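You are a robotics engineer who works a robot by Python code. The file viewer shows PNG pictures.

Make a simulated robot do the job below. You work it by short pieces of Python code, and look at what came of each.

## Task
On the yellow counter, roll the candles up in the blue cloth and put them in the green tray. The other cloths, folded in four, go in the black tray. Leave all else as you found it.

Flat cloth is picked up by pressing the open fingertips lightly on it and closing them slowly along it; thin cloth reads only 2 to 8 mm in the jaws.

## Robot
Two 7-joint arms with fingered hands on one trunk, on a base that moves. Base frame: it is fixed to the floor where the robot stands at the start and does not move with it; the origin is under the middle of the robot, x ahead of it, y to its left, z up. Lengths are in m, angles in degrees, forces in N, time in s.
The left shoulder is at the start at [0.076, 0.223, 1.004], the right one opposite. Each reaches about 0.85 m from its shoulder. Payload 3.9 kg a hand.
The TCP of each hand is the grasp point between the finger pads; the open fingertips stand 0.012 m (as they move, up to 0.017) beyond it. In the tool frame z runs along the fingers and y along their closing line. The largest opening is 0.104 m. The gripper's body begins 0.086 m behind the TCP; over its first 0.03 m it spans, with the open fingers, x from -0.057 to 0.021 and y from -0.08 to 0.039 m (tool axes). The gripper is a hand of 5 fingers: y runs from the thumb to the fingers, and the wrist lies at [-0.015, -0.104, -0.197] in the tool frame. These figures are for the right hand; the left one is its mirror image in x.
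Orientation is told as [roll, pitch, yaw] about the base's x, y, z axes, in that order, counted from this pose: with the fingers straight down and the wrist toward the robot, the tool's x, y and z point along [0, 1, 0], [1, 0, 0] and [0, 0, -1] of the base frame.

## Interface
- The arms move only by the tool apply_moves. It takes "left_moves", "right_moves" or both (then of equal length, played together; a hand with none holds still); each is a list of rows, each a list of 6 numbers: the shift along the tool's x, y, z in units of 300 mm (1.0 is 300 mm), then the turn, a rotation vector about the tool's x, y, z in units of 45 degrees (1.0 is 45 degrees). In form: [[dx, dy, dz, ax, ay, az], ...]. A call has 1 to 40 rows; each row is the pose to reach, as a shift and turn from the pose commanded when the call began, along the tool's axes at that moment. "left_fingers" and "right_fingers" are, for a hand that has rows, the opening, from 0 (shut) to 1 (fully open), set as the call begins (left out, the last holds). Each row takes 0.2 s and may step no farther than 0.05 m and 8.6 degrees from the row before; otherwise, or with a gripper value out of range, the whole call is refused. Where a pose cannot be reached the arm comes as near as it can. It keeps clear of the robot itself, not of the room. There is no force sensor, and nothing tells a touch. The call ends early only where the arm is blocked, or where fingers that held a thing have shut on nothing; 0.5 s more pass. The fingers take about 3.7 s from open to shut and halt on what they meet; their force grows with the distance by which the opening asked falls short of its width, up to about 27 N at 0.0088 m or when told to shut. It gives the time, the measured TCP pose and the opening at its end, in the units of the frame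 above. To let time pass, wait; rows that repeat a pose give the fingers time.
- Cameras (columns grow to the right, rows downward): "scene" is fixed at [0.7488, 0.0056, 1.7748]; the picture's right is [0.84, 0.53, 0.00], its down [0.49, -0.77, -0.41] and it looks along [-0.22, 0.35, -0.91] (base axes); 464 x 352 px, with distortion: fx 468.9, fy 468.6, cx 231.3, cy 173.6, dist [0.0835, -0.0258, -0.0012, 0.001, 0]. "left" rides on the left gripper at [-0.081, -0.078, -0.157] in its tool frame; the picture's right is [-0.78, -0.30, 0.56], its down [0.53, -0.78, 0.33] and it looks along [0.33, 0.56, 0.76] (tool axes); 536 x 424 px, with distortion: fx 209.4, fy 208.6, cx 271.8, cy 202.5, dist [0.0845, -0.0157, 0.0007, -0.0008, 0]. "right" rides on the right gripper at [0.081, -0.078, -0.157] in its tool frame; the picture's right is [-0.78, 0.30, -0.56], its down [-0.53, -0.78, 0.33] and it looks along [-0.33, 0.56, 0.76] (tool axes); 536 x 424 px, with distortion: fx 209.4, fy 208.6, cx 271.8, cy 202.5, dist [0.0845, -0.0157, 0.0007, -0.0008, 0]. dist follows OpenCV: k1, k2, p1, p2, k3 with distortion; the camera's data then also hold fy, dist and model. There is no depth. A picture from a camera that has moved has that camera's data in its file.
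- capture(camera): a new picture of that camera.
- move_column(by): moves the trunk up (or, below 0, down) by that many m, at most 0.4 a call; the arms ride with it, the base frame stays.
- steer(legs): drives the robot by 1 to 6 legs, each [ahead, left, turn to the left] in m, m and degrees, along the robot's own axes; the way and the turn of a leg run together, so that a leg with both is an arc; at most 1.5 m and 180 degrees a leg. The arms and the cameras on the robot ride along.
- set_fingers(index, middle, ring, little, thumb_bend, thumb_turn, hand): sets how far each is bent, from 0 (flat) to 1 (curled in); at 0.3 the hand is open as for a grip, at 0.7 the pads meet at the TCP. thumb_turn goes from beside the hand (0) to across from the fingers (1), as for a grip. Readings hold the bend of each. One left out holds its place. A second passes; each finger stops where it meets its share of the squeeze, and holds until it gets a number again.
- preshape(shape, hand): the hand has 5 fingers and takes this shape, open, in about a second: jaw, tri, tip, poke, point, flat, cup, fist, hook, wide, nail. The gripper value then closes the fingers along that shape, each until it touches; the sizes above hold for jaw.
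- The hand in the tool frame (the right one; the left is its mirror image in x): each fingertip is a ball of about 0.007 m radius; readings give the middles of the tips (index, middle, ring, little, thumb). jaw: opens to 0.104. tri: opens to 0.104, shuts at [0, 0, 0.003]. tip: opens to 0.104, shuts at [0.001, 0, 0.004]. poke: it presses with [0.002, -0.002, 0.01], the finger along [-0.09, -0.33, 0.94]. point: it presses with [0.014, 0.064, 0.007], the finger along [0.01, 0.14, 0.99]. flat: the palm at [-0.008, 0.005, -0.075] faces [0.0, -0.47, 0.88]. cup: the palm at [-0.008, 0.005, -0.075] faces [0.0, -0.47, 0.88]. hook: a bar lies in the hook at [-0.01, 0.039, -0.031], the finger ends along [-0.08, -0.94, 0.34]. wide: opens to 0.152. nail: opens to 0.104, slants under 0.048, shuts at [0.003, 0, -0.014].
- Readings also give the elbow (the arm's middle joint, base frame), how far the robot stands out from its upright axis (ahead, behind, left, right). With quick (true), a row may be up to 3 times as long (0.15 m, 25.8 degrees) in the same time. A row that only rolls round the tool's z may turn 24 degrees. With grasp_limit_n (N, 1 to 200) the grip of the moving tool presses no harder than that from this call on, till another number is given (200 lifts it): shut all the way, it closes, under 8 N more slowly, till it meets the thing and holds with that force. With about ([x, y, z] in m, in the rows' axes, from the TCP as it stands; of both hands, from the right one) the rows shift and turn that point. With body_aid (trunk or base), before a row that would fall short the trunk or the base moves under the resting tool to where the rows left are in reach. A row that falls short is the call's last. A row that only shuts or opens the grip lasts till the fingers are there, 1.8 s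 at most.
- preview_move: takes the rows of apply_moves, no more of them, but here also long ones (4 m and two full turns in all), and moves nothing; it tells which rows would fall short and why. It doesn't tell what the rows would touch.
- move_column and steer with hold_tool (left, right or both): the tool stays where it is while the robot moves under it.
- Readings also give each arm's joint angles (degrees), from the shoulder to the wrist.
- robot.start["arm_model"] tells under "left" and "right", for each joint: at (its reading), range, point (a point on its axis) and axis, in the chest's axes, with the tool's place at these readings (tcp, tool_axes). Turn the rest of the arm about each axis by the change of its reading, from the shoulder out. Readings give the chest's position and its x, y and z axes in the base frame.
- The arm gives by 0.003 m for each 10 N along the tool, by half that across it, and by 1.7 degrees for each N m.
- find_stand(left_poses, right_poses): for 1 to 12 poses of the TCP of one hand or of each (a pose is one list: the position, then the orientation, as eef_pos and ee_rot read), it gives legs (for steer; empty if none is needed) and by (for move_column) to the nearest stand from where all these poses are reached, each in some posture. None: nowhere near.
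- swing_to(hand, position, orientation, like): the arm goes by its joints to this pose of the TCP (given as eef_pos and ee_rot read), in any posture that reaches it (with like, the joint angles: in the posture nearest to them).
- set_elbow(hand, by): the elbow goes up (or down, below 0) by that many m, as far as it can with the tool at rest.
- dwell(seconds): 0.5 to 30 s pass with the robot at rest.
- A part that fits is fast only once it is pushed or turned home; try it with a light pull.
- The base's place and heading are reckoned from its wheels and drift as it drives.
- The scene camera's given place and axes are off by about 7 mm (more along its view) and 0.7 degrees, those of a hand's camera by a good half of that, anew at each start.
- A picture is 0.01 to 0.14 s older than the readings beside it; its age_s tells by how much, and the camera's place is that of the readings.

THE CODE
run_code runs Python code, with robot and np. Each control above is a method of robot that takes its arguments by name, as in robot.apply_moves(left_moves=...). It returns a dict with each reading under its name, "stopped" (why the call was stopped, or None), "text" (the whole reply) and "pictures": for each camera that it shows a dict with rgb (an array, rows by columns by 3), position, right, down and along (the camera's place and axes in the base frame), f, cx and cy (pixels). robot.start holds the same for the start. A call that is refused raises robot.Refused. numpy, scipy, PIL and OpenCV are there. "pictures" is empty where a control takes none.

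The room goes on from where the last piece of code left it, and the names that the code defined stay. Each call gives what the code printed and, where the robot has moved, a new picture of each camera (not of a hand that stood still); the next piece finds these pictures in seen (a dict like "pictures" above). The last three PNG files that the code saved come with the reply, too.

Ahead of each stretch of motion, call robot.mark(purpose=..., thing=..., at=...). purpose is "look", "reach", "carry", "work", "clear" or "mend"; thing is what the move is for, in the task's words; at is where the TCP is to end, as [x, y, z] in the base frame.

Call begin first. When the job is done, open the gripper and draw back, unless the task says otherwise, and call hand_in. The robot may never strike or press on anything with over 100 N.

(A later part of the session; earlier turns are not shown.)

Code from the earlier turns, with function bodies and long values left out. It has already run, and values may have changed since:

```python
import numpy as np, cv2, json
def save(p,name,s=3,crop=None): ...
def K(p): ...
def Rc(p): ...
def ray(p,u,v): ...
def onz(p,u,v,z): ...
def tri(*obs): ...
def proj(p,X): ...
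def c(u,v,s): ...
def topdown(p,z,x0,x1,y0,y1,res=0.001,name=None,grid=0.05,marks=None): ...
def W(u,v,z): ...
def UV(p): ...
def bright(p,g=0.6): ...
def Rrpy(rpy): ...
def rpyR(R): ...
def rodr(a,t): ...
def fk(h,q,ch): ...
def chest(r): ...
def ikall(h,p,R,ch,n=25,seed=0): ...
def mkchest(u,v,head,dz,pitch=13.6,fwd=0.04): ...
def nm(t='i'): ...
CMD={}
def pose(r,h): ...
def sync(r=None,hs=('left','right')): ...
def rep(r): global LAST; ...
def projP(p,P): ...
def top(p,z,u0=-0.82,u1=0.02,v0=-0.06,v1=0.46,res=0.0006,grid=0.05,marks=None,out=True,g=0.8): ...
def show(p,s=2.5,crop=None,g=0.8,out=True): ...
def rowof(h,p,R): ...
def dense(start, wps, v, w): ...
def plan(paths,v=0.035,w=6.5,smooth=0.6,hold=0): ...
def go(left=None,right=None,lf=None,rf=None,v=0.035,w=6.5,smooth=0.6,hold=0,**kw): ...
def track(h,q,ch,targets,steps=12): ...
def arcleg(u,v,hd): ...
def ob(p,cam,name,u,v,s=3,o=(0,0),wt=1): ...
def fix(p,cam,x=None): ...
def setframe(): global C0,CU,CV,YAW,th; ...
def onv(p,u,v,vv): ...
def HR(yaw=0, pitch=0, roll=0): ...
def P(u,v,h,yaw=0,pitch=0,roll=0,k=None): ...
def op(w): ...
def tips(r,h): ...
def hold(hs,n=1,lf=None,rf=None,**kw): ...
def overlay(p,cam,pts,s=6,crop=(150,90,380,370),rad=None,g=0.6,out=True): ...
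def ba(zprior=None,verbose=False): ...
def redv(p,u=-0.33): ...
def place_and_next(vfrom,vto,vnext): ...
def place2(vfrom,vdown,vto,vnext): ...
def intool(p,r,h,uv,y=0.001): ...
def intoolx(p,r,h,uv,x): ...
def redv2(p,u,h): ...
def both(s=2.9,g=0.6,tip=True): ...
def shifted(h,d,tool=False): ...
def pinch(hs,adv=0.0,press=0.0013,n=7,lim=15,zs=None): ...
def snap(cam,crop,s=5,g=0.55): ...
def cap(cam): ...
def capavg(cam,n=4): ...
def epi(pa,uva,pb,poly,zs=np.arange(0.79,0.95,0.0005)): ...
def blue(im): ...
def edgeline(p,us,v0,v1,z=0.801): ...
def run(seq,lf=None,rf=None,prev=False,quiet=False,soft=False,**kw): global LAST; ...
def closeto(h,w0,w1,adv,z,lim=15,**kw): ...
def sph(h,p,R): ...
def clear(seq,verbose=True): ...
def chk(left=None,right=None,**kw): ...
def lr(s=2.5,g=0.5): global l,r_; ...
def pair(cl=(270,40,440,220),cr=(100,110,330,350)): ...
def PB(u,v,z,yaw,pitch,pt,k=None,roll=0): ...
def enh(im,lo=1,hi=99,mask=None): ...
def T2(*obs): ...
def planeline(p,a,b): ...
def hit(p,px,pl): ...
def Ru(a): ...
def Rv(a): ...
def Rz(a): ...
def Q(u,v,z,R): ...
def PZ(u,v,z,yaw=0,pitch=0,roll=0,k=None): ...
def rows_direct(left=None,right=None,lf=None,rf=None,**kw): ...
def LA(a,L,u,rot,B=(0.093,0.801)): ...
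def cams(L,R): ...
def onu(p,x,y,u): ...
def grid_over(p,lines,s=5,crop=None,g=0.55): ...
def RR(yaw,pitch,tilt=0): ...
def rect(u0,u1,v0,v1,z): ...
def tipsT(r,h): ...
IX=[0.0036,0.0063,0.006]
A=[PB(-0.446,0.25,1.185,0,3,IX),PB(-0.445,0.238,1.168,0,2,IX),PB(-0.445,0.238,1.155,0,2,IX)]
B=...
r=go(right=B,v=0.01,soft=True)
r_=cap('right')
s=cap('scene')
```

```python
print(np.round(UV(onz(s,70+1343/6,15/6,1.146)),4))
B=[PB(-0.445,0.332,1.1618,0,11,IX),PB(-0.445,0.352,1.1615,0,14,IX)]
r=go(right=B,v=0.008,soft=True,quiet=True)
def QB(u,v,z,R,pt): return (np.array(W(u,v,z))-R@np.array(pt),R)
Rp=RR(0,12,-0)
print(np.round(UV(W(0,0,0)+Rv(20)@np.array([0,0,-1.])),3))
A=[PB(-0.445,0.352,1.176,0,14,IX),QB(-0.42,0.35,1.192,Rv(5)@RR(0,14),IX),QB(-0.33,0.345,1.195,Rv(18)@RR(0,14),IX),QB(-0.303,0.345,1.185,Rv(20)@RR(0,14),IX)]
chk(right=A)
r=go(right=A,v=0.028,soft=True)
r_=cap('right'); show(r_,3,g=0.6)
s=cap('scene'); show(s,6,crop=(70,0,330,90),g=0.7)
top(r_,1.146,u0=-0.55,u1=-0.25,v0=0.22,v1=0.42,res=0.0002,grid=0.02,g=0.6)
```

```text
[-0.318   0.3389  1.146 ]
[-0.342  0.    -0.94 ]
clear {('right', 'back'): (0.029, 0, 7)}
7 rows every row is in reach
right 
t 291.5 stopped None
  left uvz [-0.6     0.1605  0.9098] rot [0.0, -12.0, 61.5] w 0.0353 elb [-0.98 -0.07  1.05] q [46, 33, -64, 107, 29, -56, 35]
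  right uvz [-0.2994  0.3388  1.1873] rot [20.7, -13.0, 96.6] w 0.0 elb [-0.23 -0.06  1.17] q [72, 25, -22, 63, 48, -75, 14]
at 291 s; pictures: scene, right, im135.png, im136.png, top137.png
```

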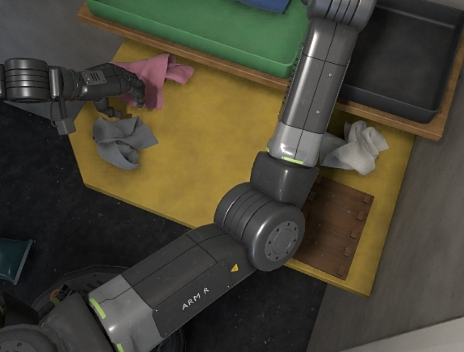

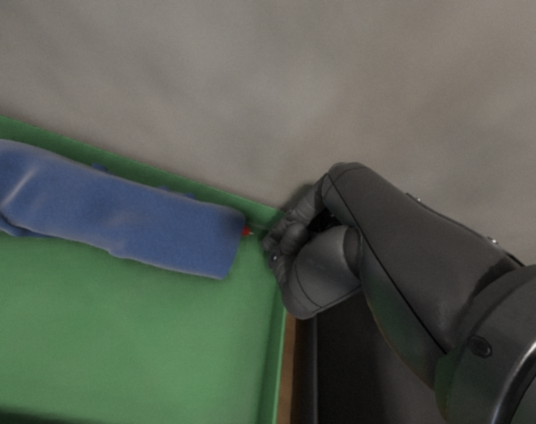

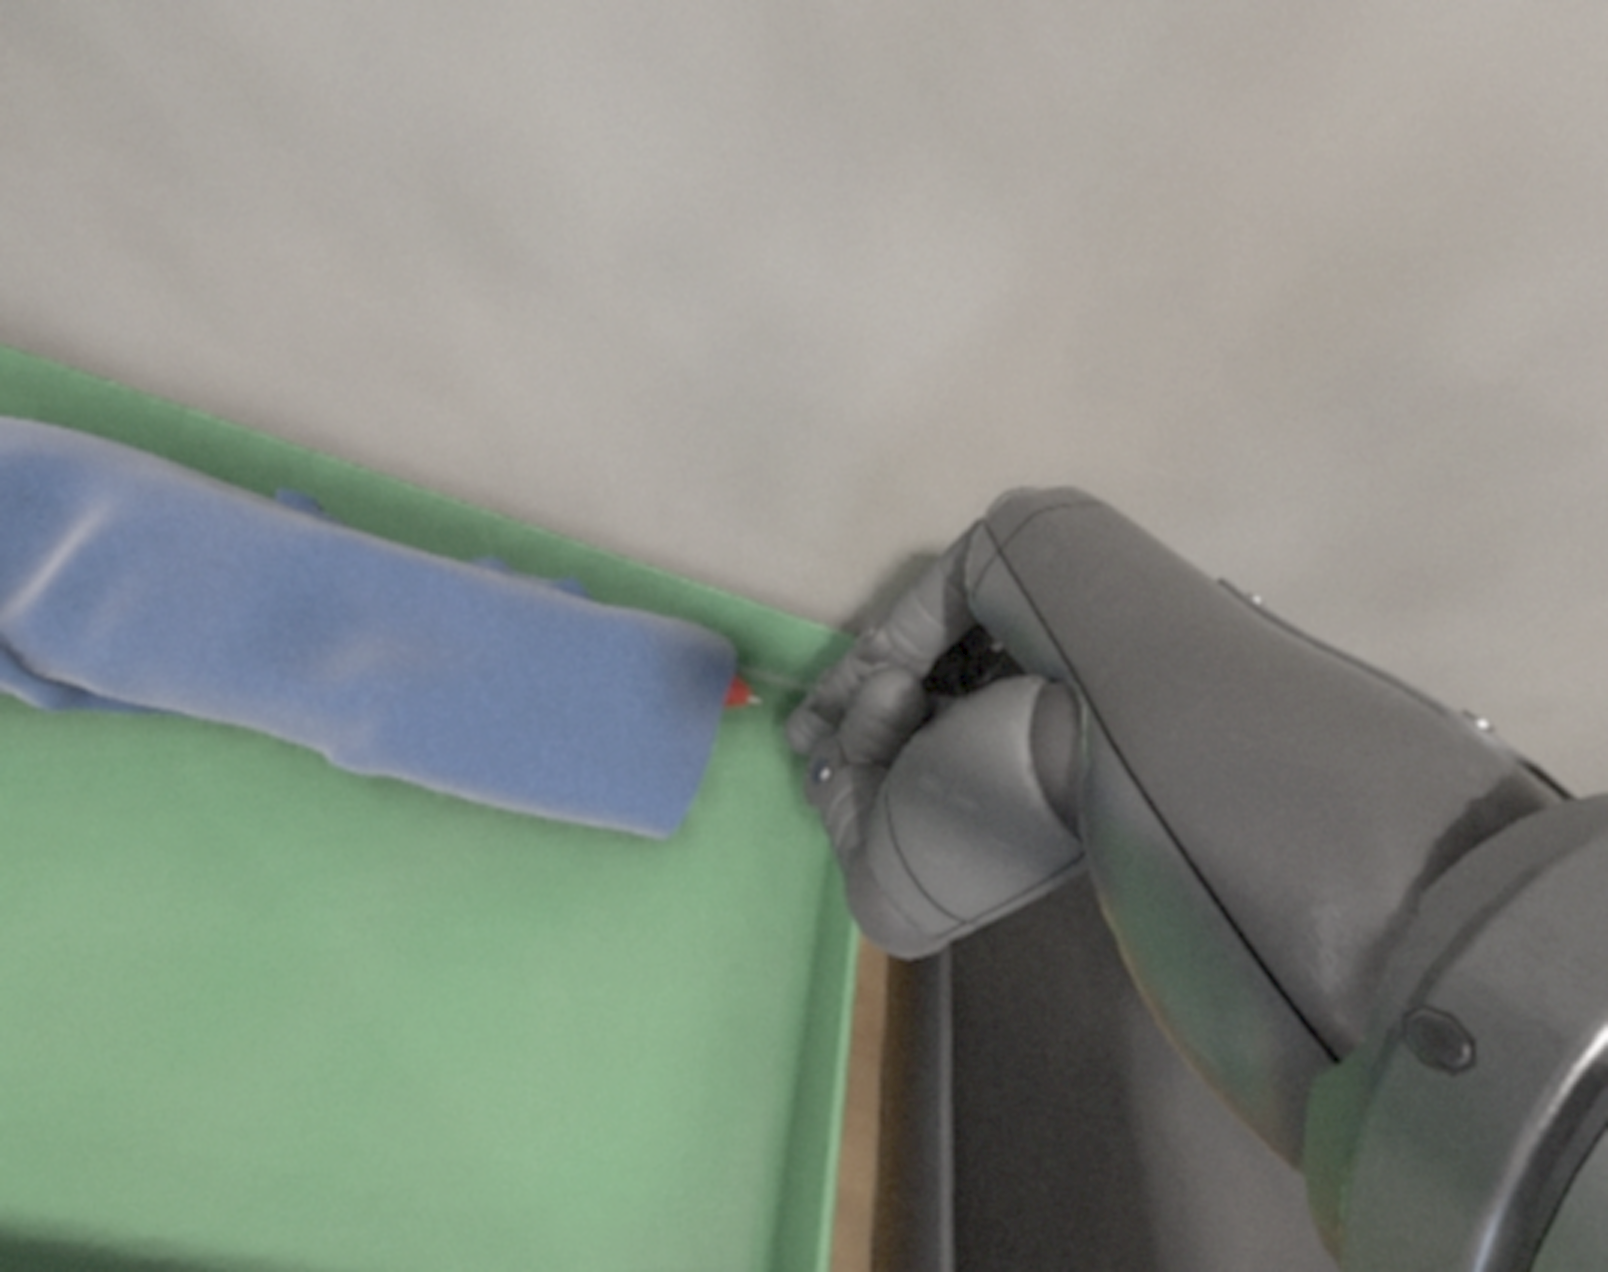

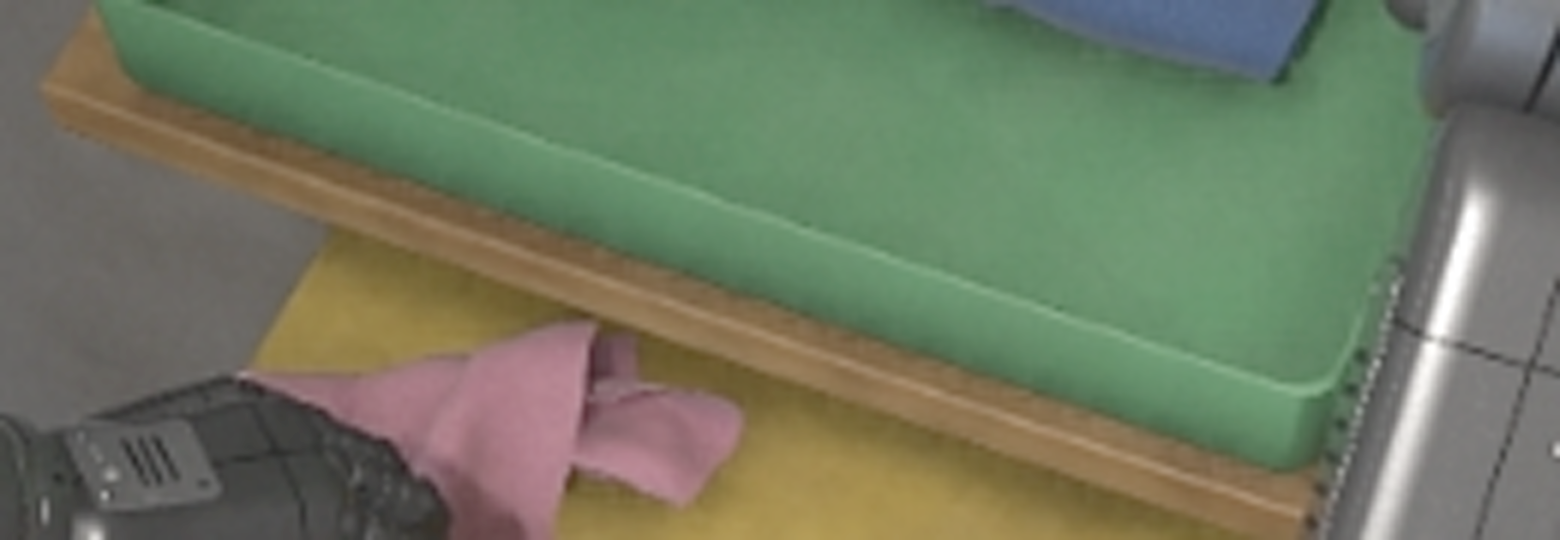

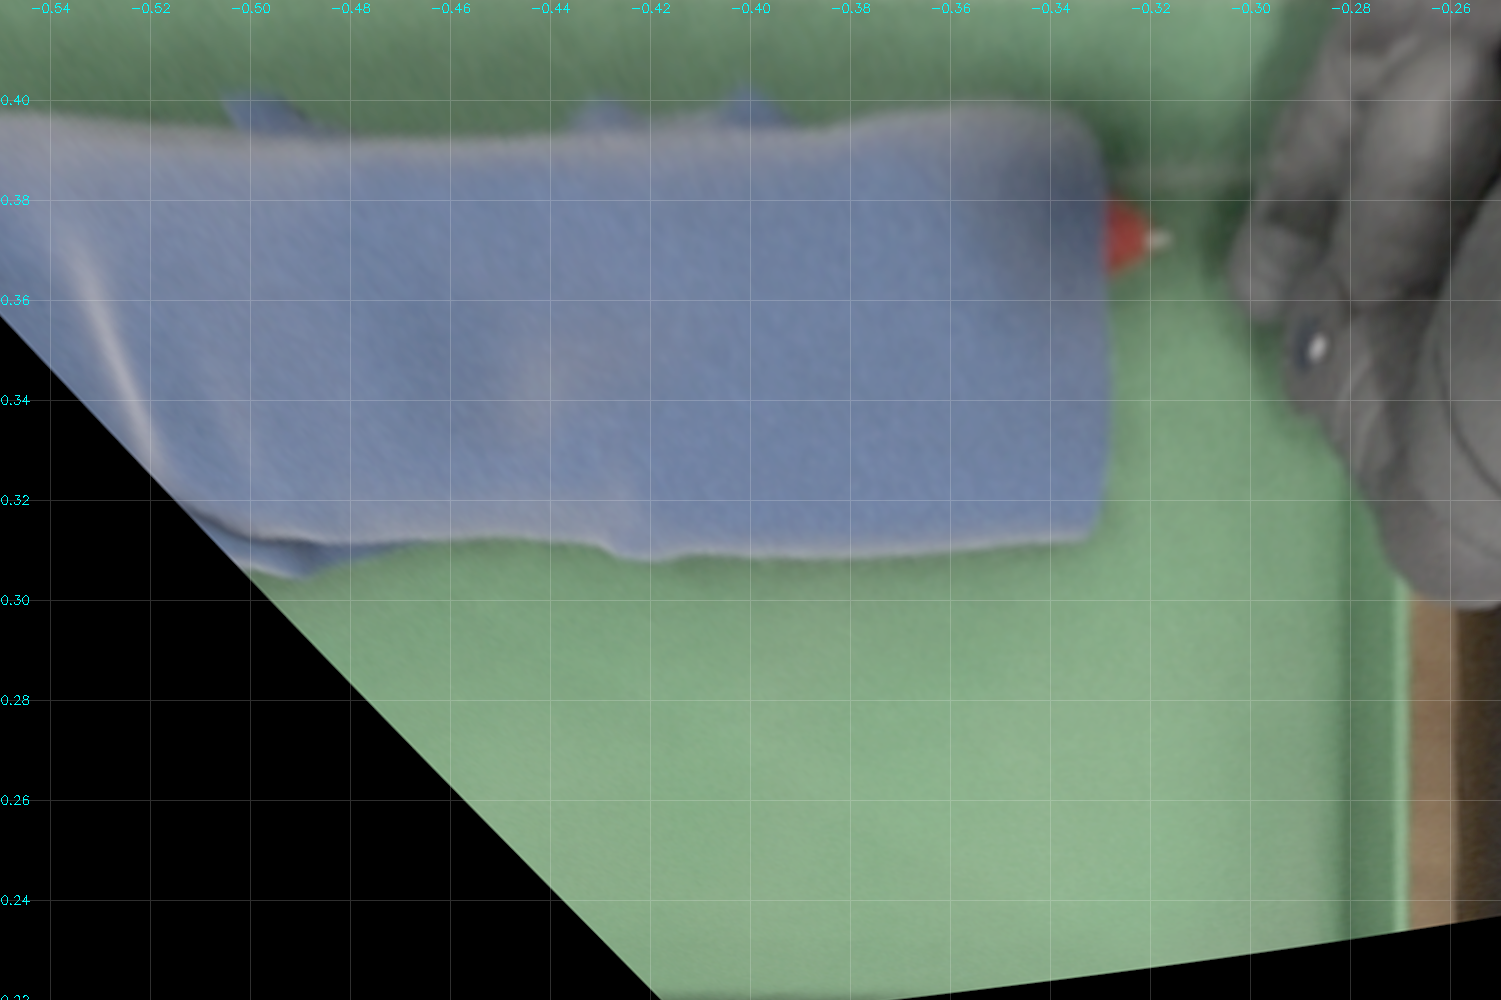

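```python
Rp=Rv(-18)@RR(0,15)
A=[QB(-0.305,0.36,1.182,Rv(-5)@RR(0,15),IX),QB(-0.307,0.3705,1.17,Rp,IX),QB(-0.308,0.3705,1.1475,Rp,IX)]
B=[QB(-0.331,0.3705,1.1475,Rp,IX)]
chk(right=A+B)
robot.mark(purpose='work',thing='candle',at=[float(x) for x in B[-1][0]])
r=go(right=A,v=0.014,soft=True,quiet=True)
r=go(right=B,v=0.006,soft=True)
print([np.round(UV(t),4) for t in tips(r,'right')])
r_=cap('right'); show(r_,3,g=0.6)
s=cap('scene'); show(s,6,crop=(70,0,330,90),g=0.7)
```

```text
clear {('right', 'shelf'): (0.032, 8, 9), ('right', 'back'): (0.011, 8, 7)}
10 rows every row is in reach
right 
t 295.4 stopped None
  left uvz [-0.6004  0.1605  0.9098] rot [0.0, -12.0, 61.5] w 0.0353 elb [-0.98 -0.07  1.05] q [46, 33, -64, 107, 29, -56, 35]
  right uvz [-0.3305  0.3638  1.1525] rot [-18.5, -14.1, 106.4] w 0.0 elb [-0.27 -0.04  1.17] q [75, 19, -42, 66, 23, -75, 11]
[array([-0.3316,  0.3642,  1.1499]), array([-0.3352,  0.3472,  1.1976]), array([-0.3222,  0.3421,  1.2088]), array([-0.3132,  0.3405,  1.2193]), array([-0.3485,  0.3509,  1.1878])]
at 295 s; pictures: scene, right, im138.png, im139.png
```

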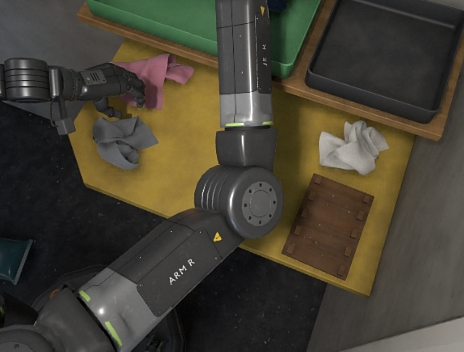

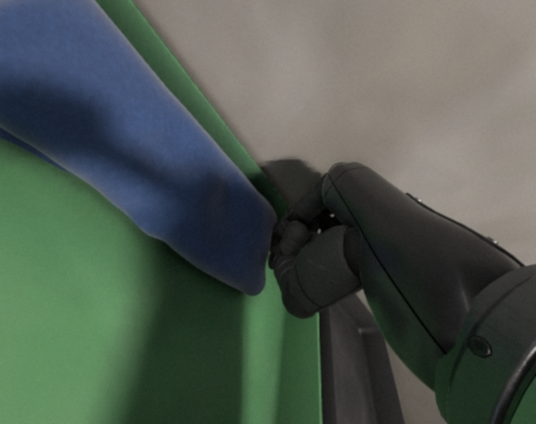

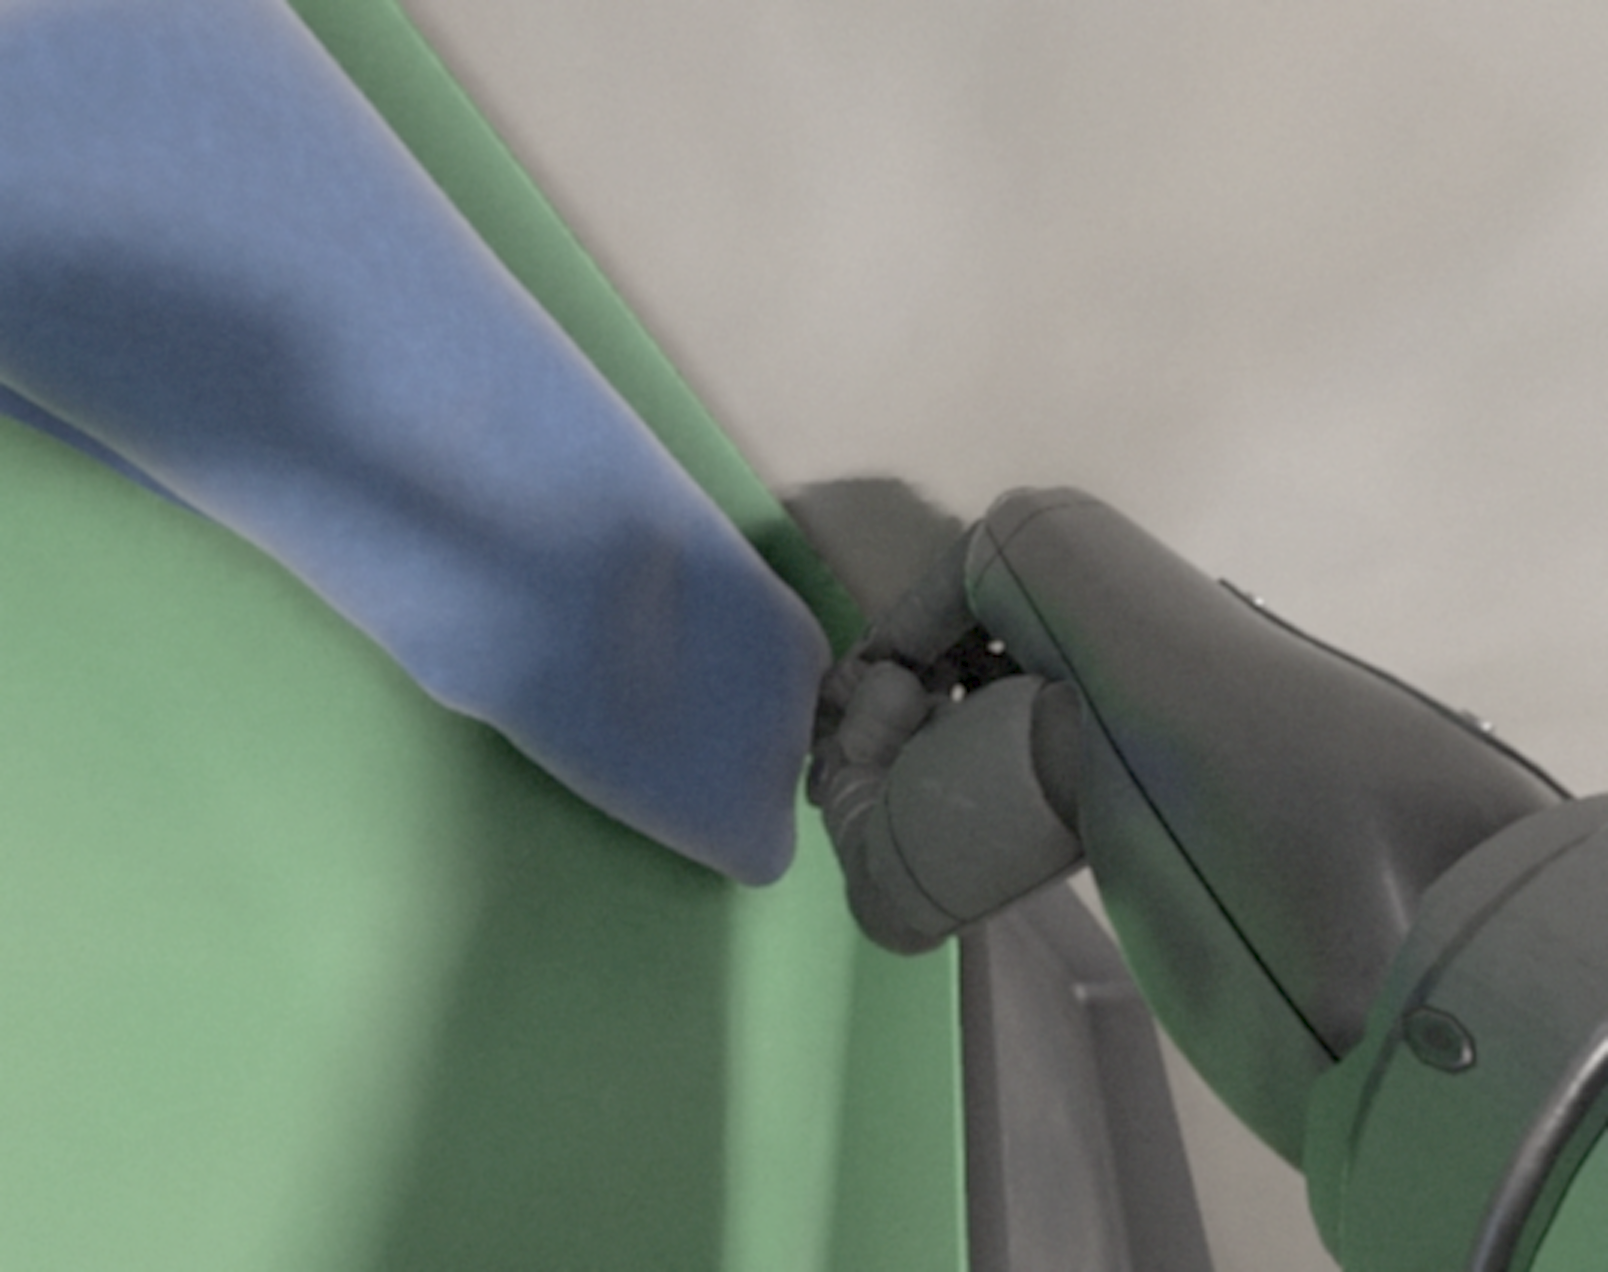

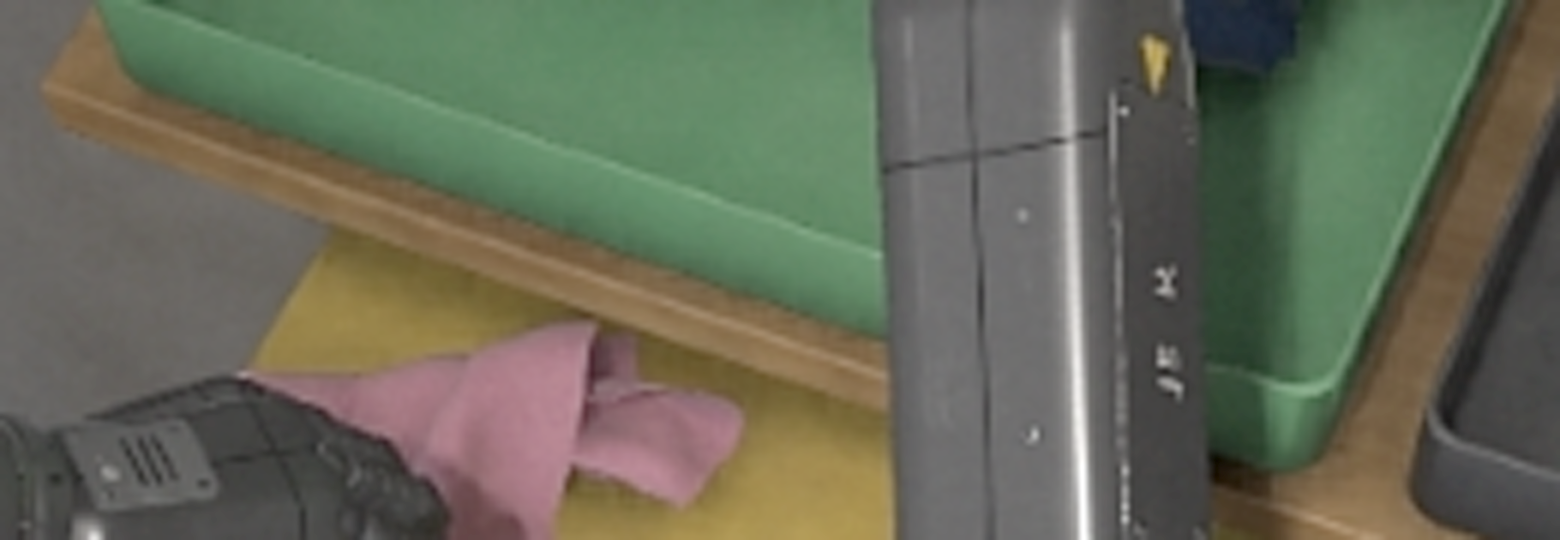

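```python
A=[QB(-0.316,0.364,1.15,Rp,IX),QB(-0.312,0.355,1.18,Rv(-10)@RR(0,17),IX),QB(-0.285,0.31,1.215,Rv(10)@RR(0,25),IX)]
robot.mark(purpose='clear',thing='candles rolled in the blue cloth',at=[float(x) for x in A[-1][0]])
r=go(right=A,v=0.02,soft=True)
r_=capavg('right',3); show(r_,3,g=0.6)
s=cap('scene'); show(s,6,crop=(70,0,330,90),g=0.7)
top(r_,1.146,u0=-0.66,u1=-0.25,v0=0.22,v1=0.42,res=0.00025,grid=0.02,g=0.6)
```

```text
t 297.3 stopped None
  left uvz [-0.5999  0.1604  0.9097] rot [0.0, -11.9, 61.5] w 0.0353 elb [-0.98 -0.07  1.05] q [46, 33, -64, 107, 29, -56, 35]
  right uvz [-0.281   0.3027  1.2166] rot [10.8, -24.5, 96.8] w 0.0 elb [-0.2  -0.09  1.14] q [65, 33, -23, 84, 42, -74, 20]
at 297 s; pictures: scene, right, im140.png, im141.png, top142.png
```

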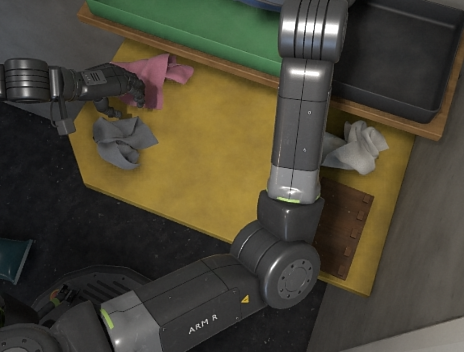

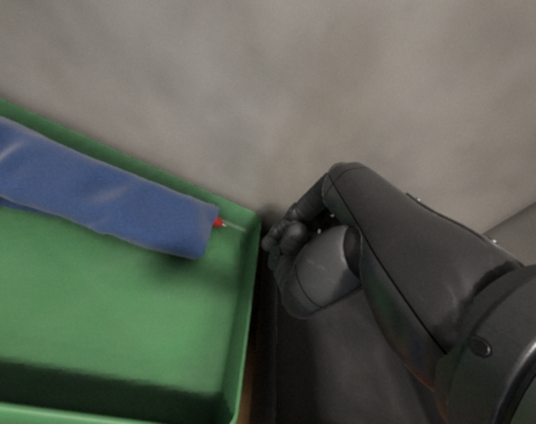

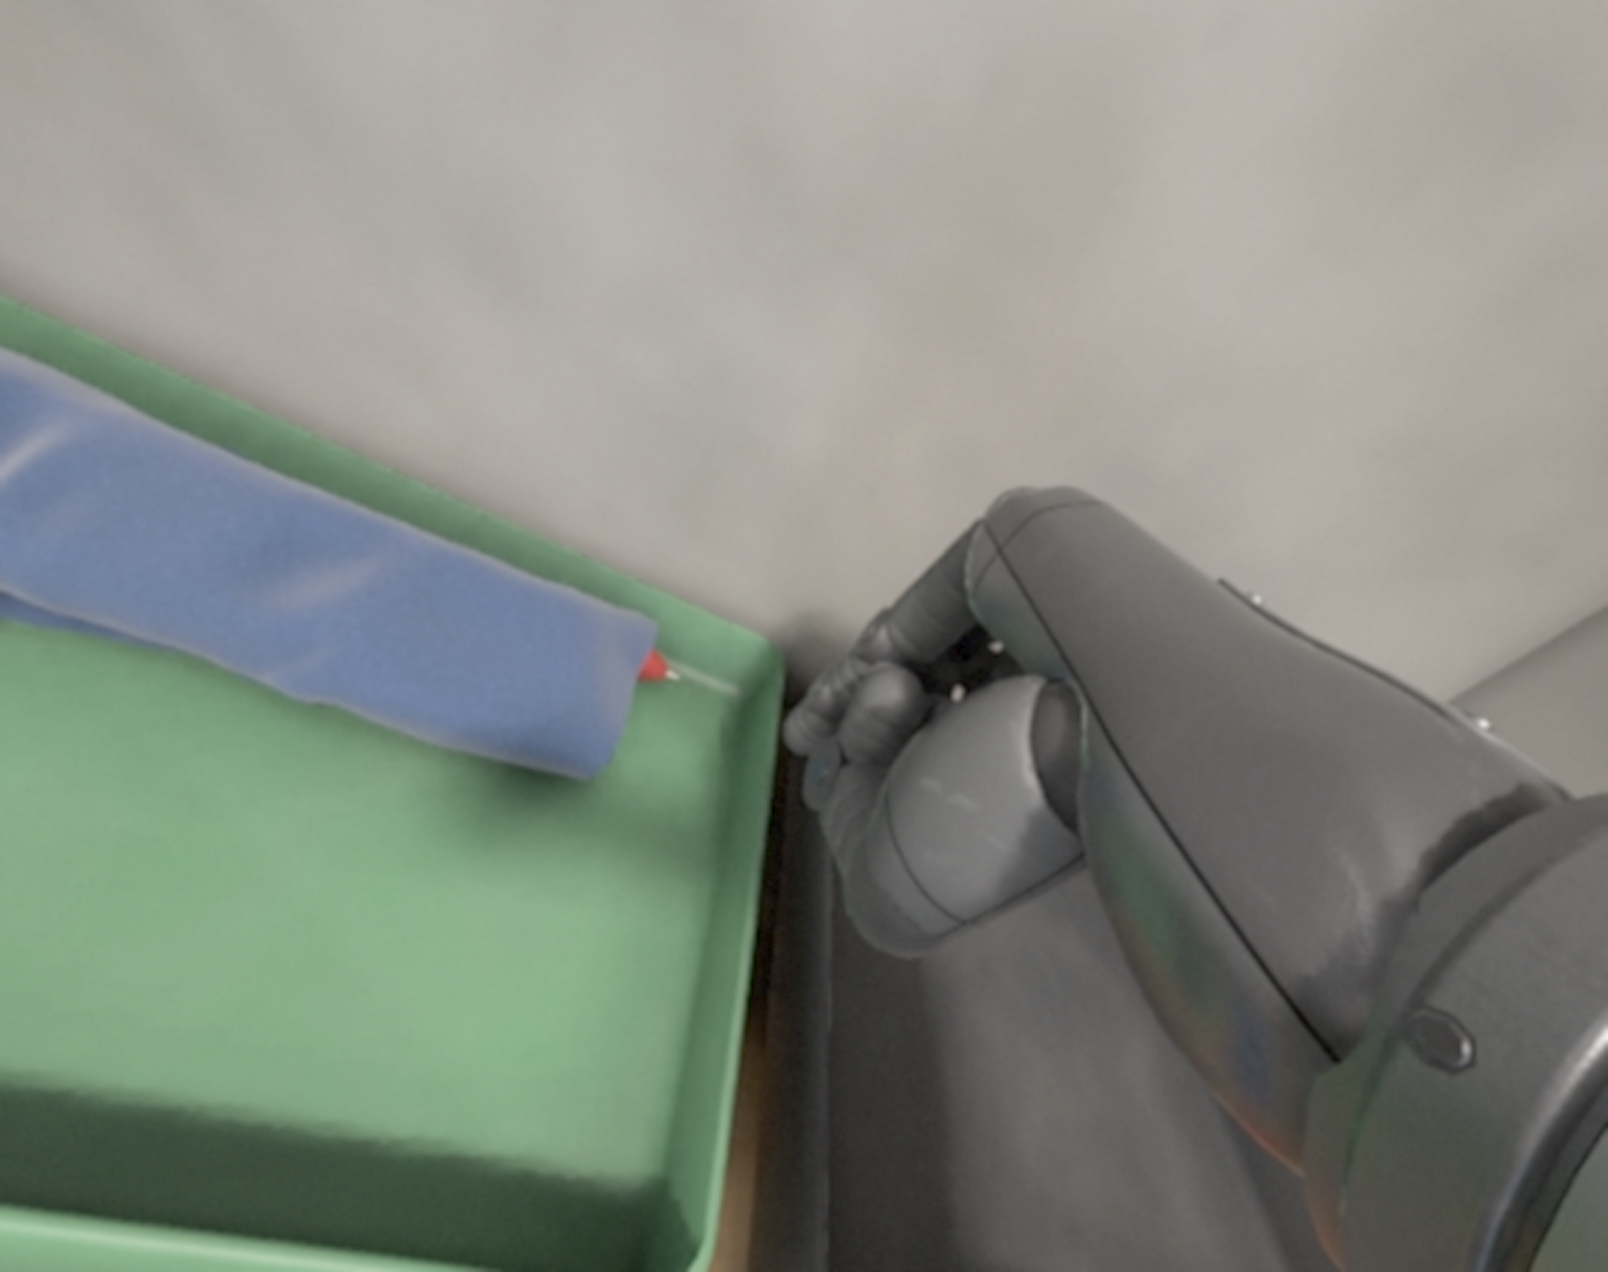

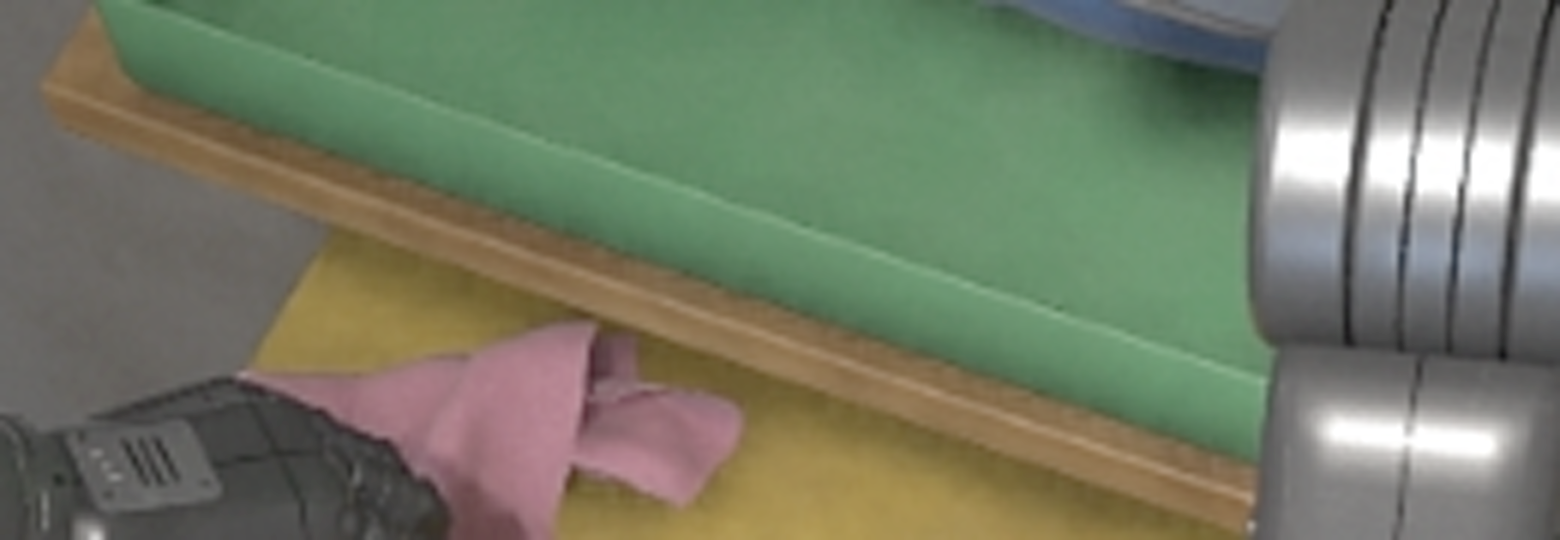

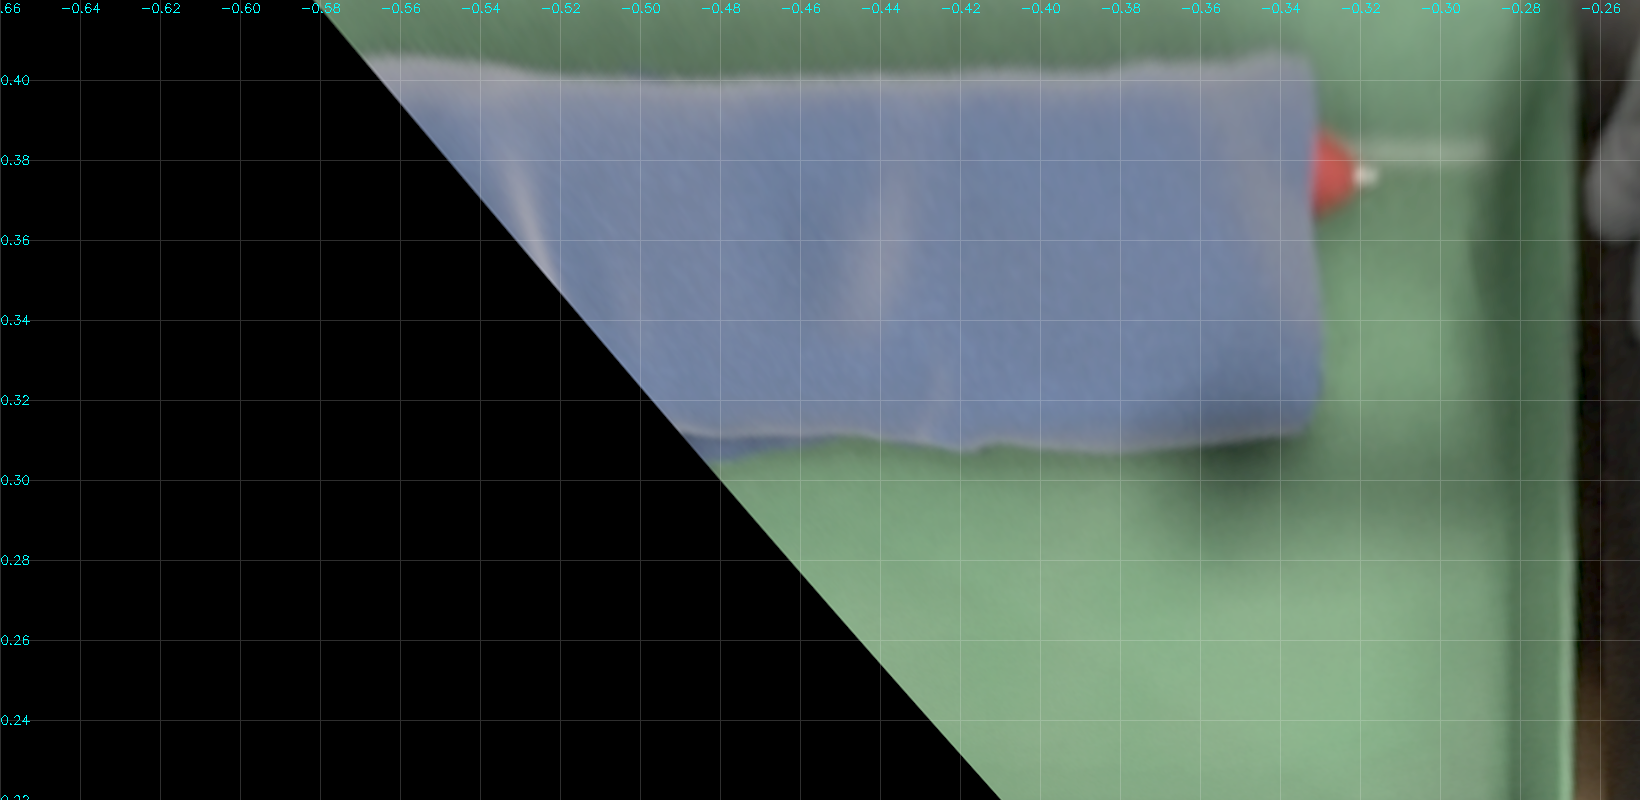

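```python
pic_a=r_
robot.mark(purpose='mend',thing='candle',at=[float(x) for x in W(-0.33,0.37,1.155)])
r=robot.set_fingers(index=0.69,thumb_bend=0.69,thumb_turn=1.0,hand='right'); LAST=r
print(r['stopped'],tipsT(r,'right'), r['right_bend'], r['right_gripper_width'])
Rp=Rv(-14)@RR(0,25)
A=[QB(-0.30,0.35,1.195,Rv(5)@RR(0,25),[0.003,-0.001,0.0035])]
r=go(right=A,v=0.02,soft=True)
r_=capavg('right',3); show(r_,8,crop=(190,150,330,290),g=0.6)
show(pic_a,8,crop=(150,150,290,290),g=0.6)
```

```text
None [[ 0.0077  0.0226  0.0089]
 [-0.0084 -0.0037 -0.0464]
 [-0.0242 -0.007  -0.0542]
 [-0.0359 -0.0068 -0.0617]
 [ 0.0053  0.0094 -0.0107]] [0.54, 0.93, 0.95, 0.96, 0.86, 1.0] 0.009
t 301.0 stopped None
  left uvz [-0.6     0.1603  0.9099] rot [0.0, -12.0, 61.5] w 0.0353 elb [-0.98 -0.07  1.05] q [46, 33, -64, 107, 29, -56, 35]
  right uvz [-0.2984  0.3501  1.1984] rot [5.7, -24.8, 99.0] w 0.0158 elb [-0.23 -0.07  1.15] q [69, 27, -28, 74, 37, -68, 16]
at 301 s; pictures: scene, right, im143.png, im144.png
```

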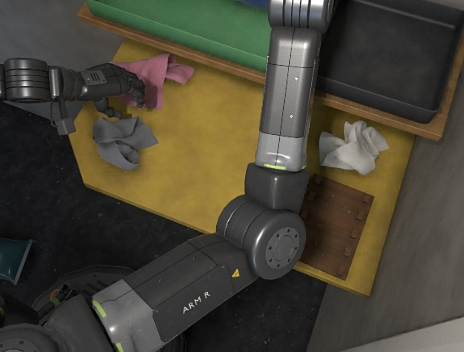

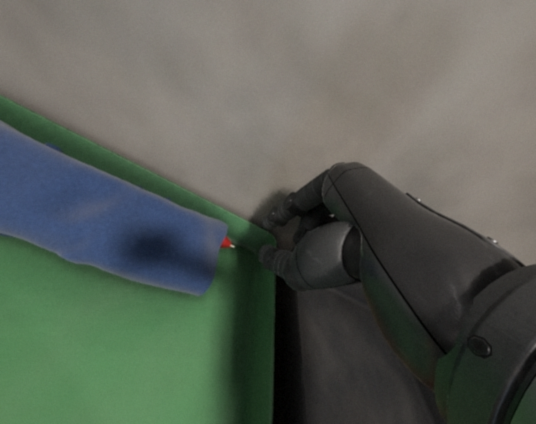

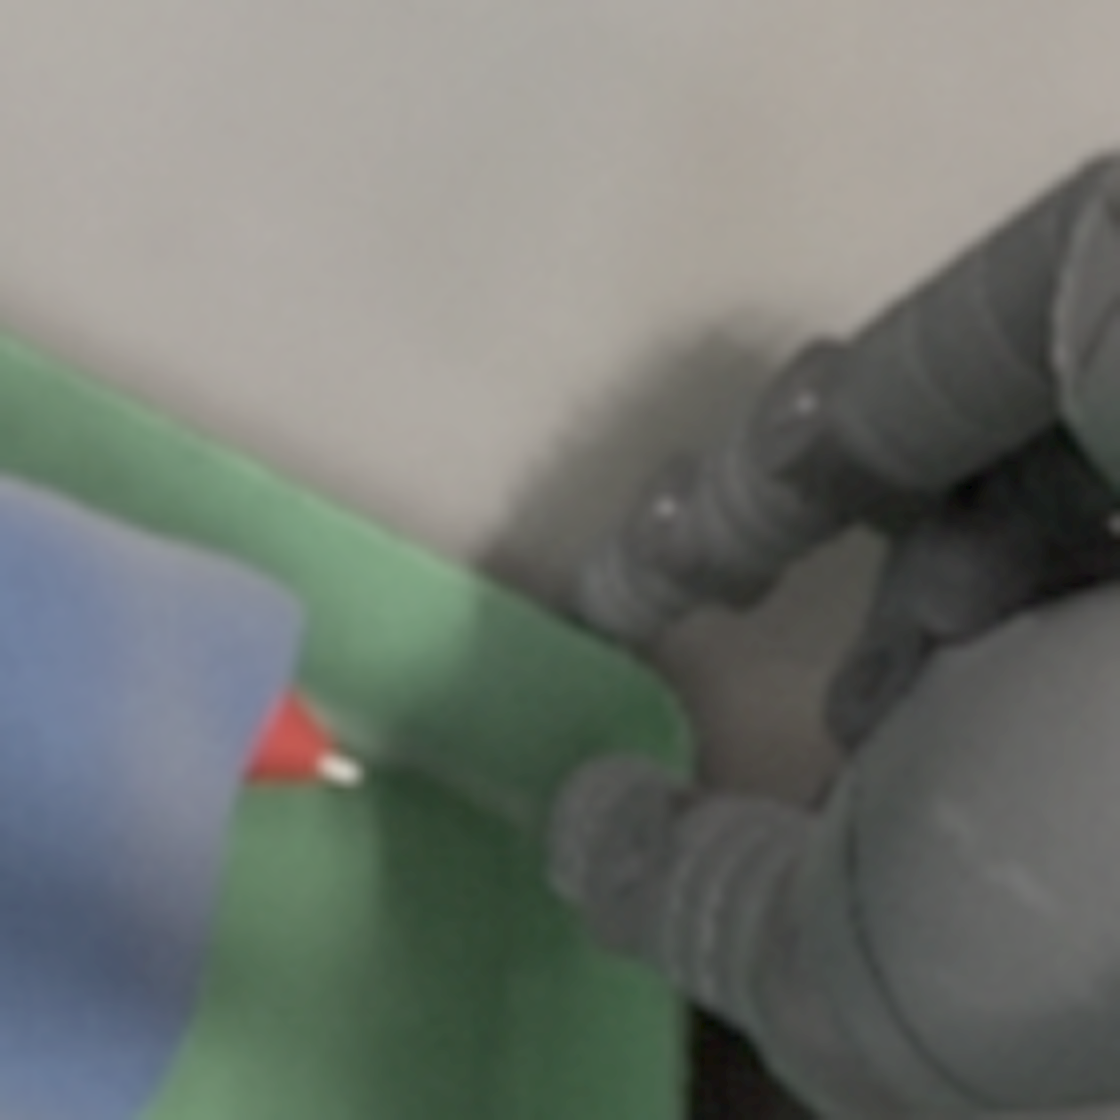

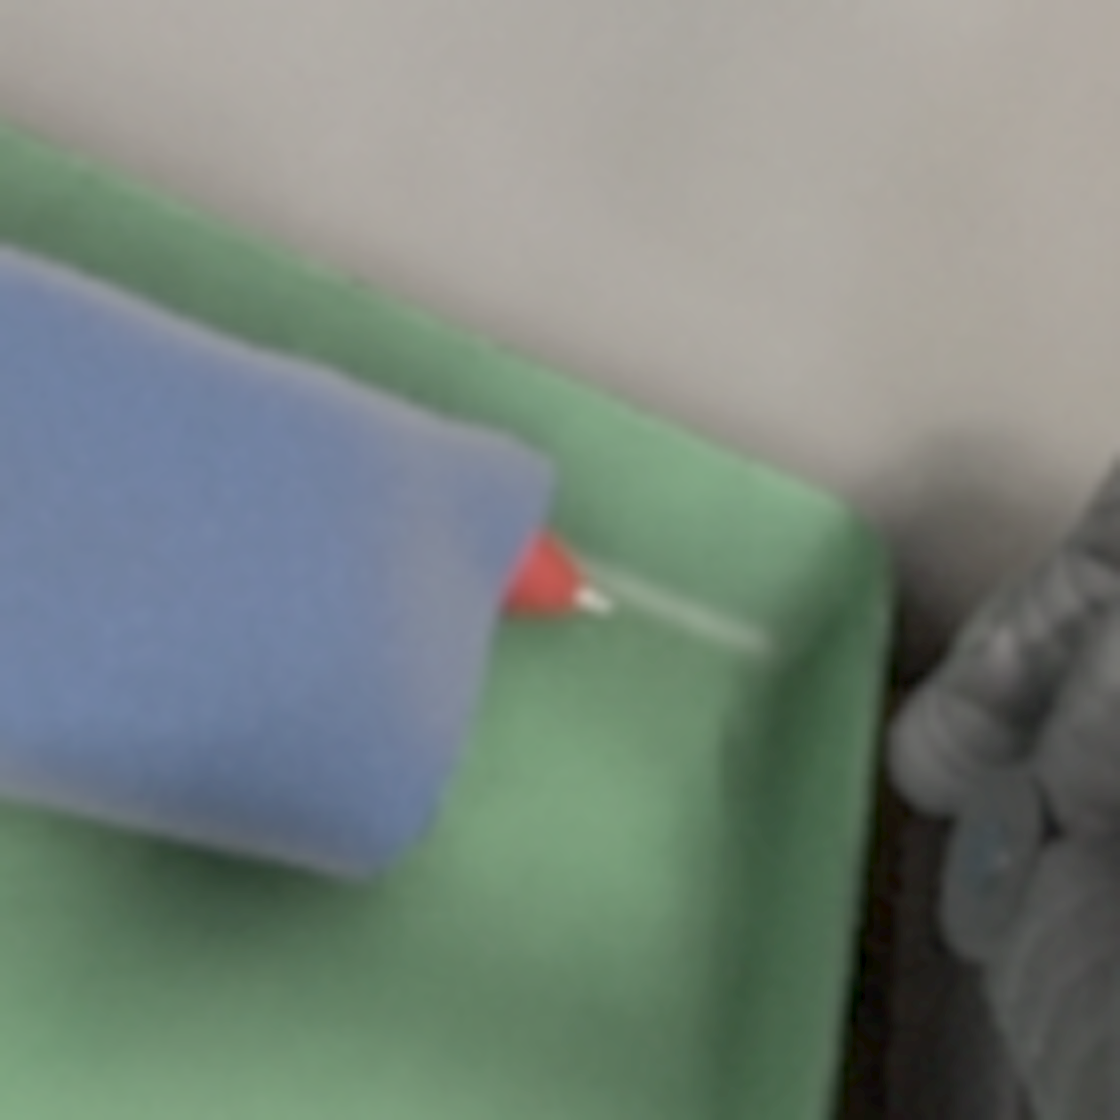

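```python
print(T2((r_,190+322/8-0.5,150+763/8-0.5),(pic_a,150+580/8-0.5,150+594/8-0.5)))
print(T2((r_,190+358/8-0.5,150+775/8-0.5),(pic_a,150+610/8-0.5,150+606/8-0.5)))
print(tipsT(LAST,'right'),LAST['right_bend'])
r=robot.set_fingers(index=0.70,thumb_bend=0.70,hand='right'); LAST=r
print(r['stopped'],tipsT(r,'right'), r['right_bend'], r['right_gripper_width'])
r_=capavg('right',2); show(r_,8,crop=(190,150,330,290),g=0.6)
```

```text
(array([-0.3213,  0.3766,  1.1454]), [0.0004, 0.0004])
(array([-0.3158,  0.3778,  1.1446]), [0.0002, 0.0002])
[[ 0.0086  0.0204  0.0085]
 [-0.0077 -0.004  -0.0467]
 [-0.0235 -0.0073 -0.0545]
 [-0.0354 -0.0071 -0.0619]
 [ 0.0014 -0.0079  0.0036]] [0.54, 0.93, 0.95, 0.96, 0.68, 1.0]
None [[ 0.009   0.018   0.0079]
 [-0.0077 -0.004  -0.0463]
 [-0.0235 -0.0073 -0.0541]
 [-0.0353 -0.0072 -0.0615]
 [ 0.0021 -0.0073  0.0039]] [0.57, 0.93, 0.95, 0.96, 0.69, 1.0] 0.0112
at 302 s; pictures: scene, right, im145.png
```

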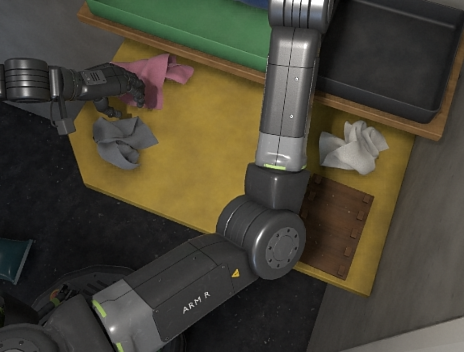

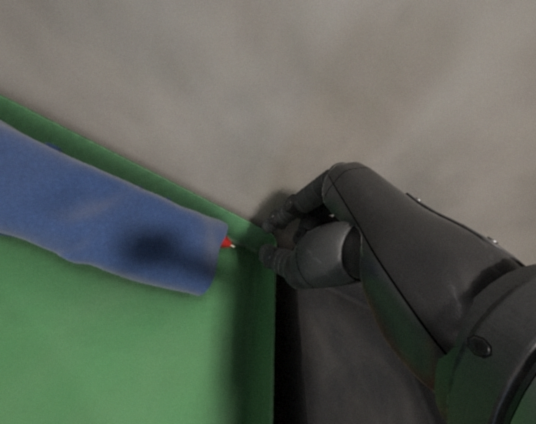

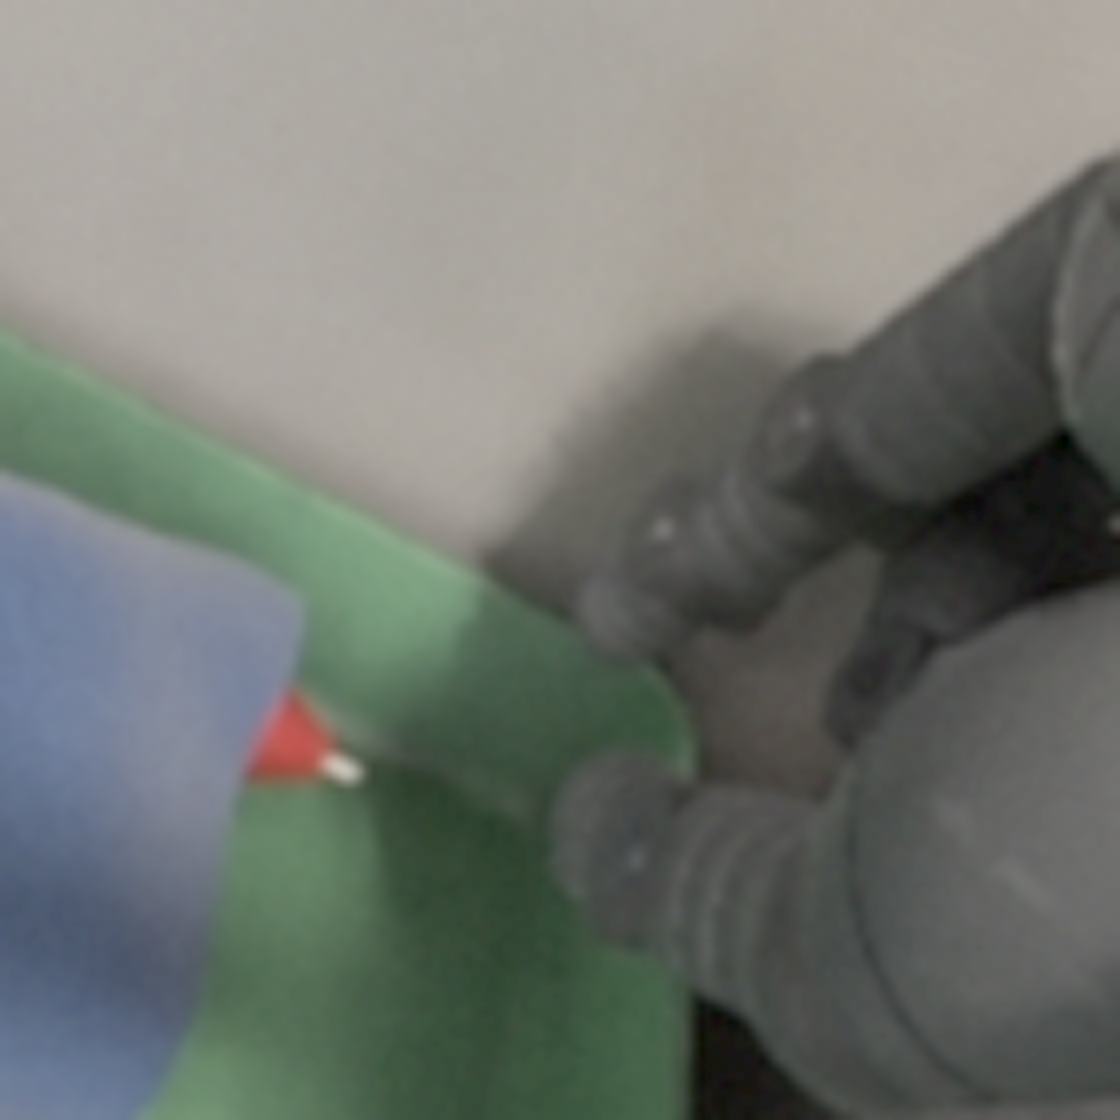

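```python
r=robot.set_fingers(index=0.70,middle=0.69,hand='right'); LAST=r
print(r['stopped'],tipsT(r,'right'), r['right_bend'], r['right_gripper_width'])
r_=capavg('right',2); show(r_,8,crop=(220,150,360,290),g=0.45)
def ontoolx(p,h,x,y,X):
    p_,R_=CMD[h]; o,d=ray(p,x,y); o=R_.T@(o-p_); d=R_.T@d; t=(X-o[0])/d[0]; return np.round(o+t*d,4)
```

```text
None [[ 0.0088  0.0143  0.0076]
 [-0.0073 -0.0029 -0.0339]
 [-0.0235 -0.0073 -0.0541]
 [-0.0353 -0.0072 -0.0615]
 [ 0.0021 -0.0073  0.0039]] [0.6, 0.86, 0.95, 0.96, 0.69, 1.0] 0.0081
at 304 s; pictures: scene, right, im146.png
```

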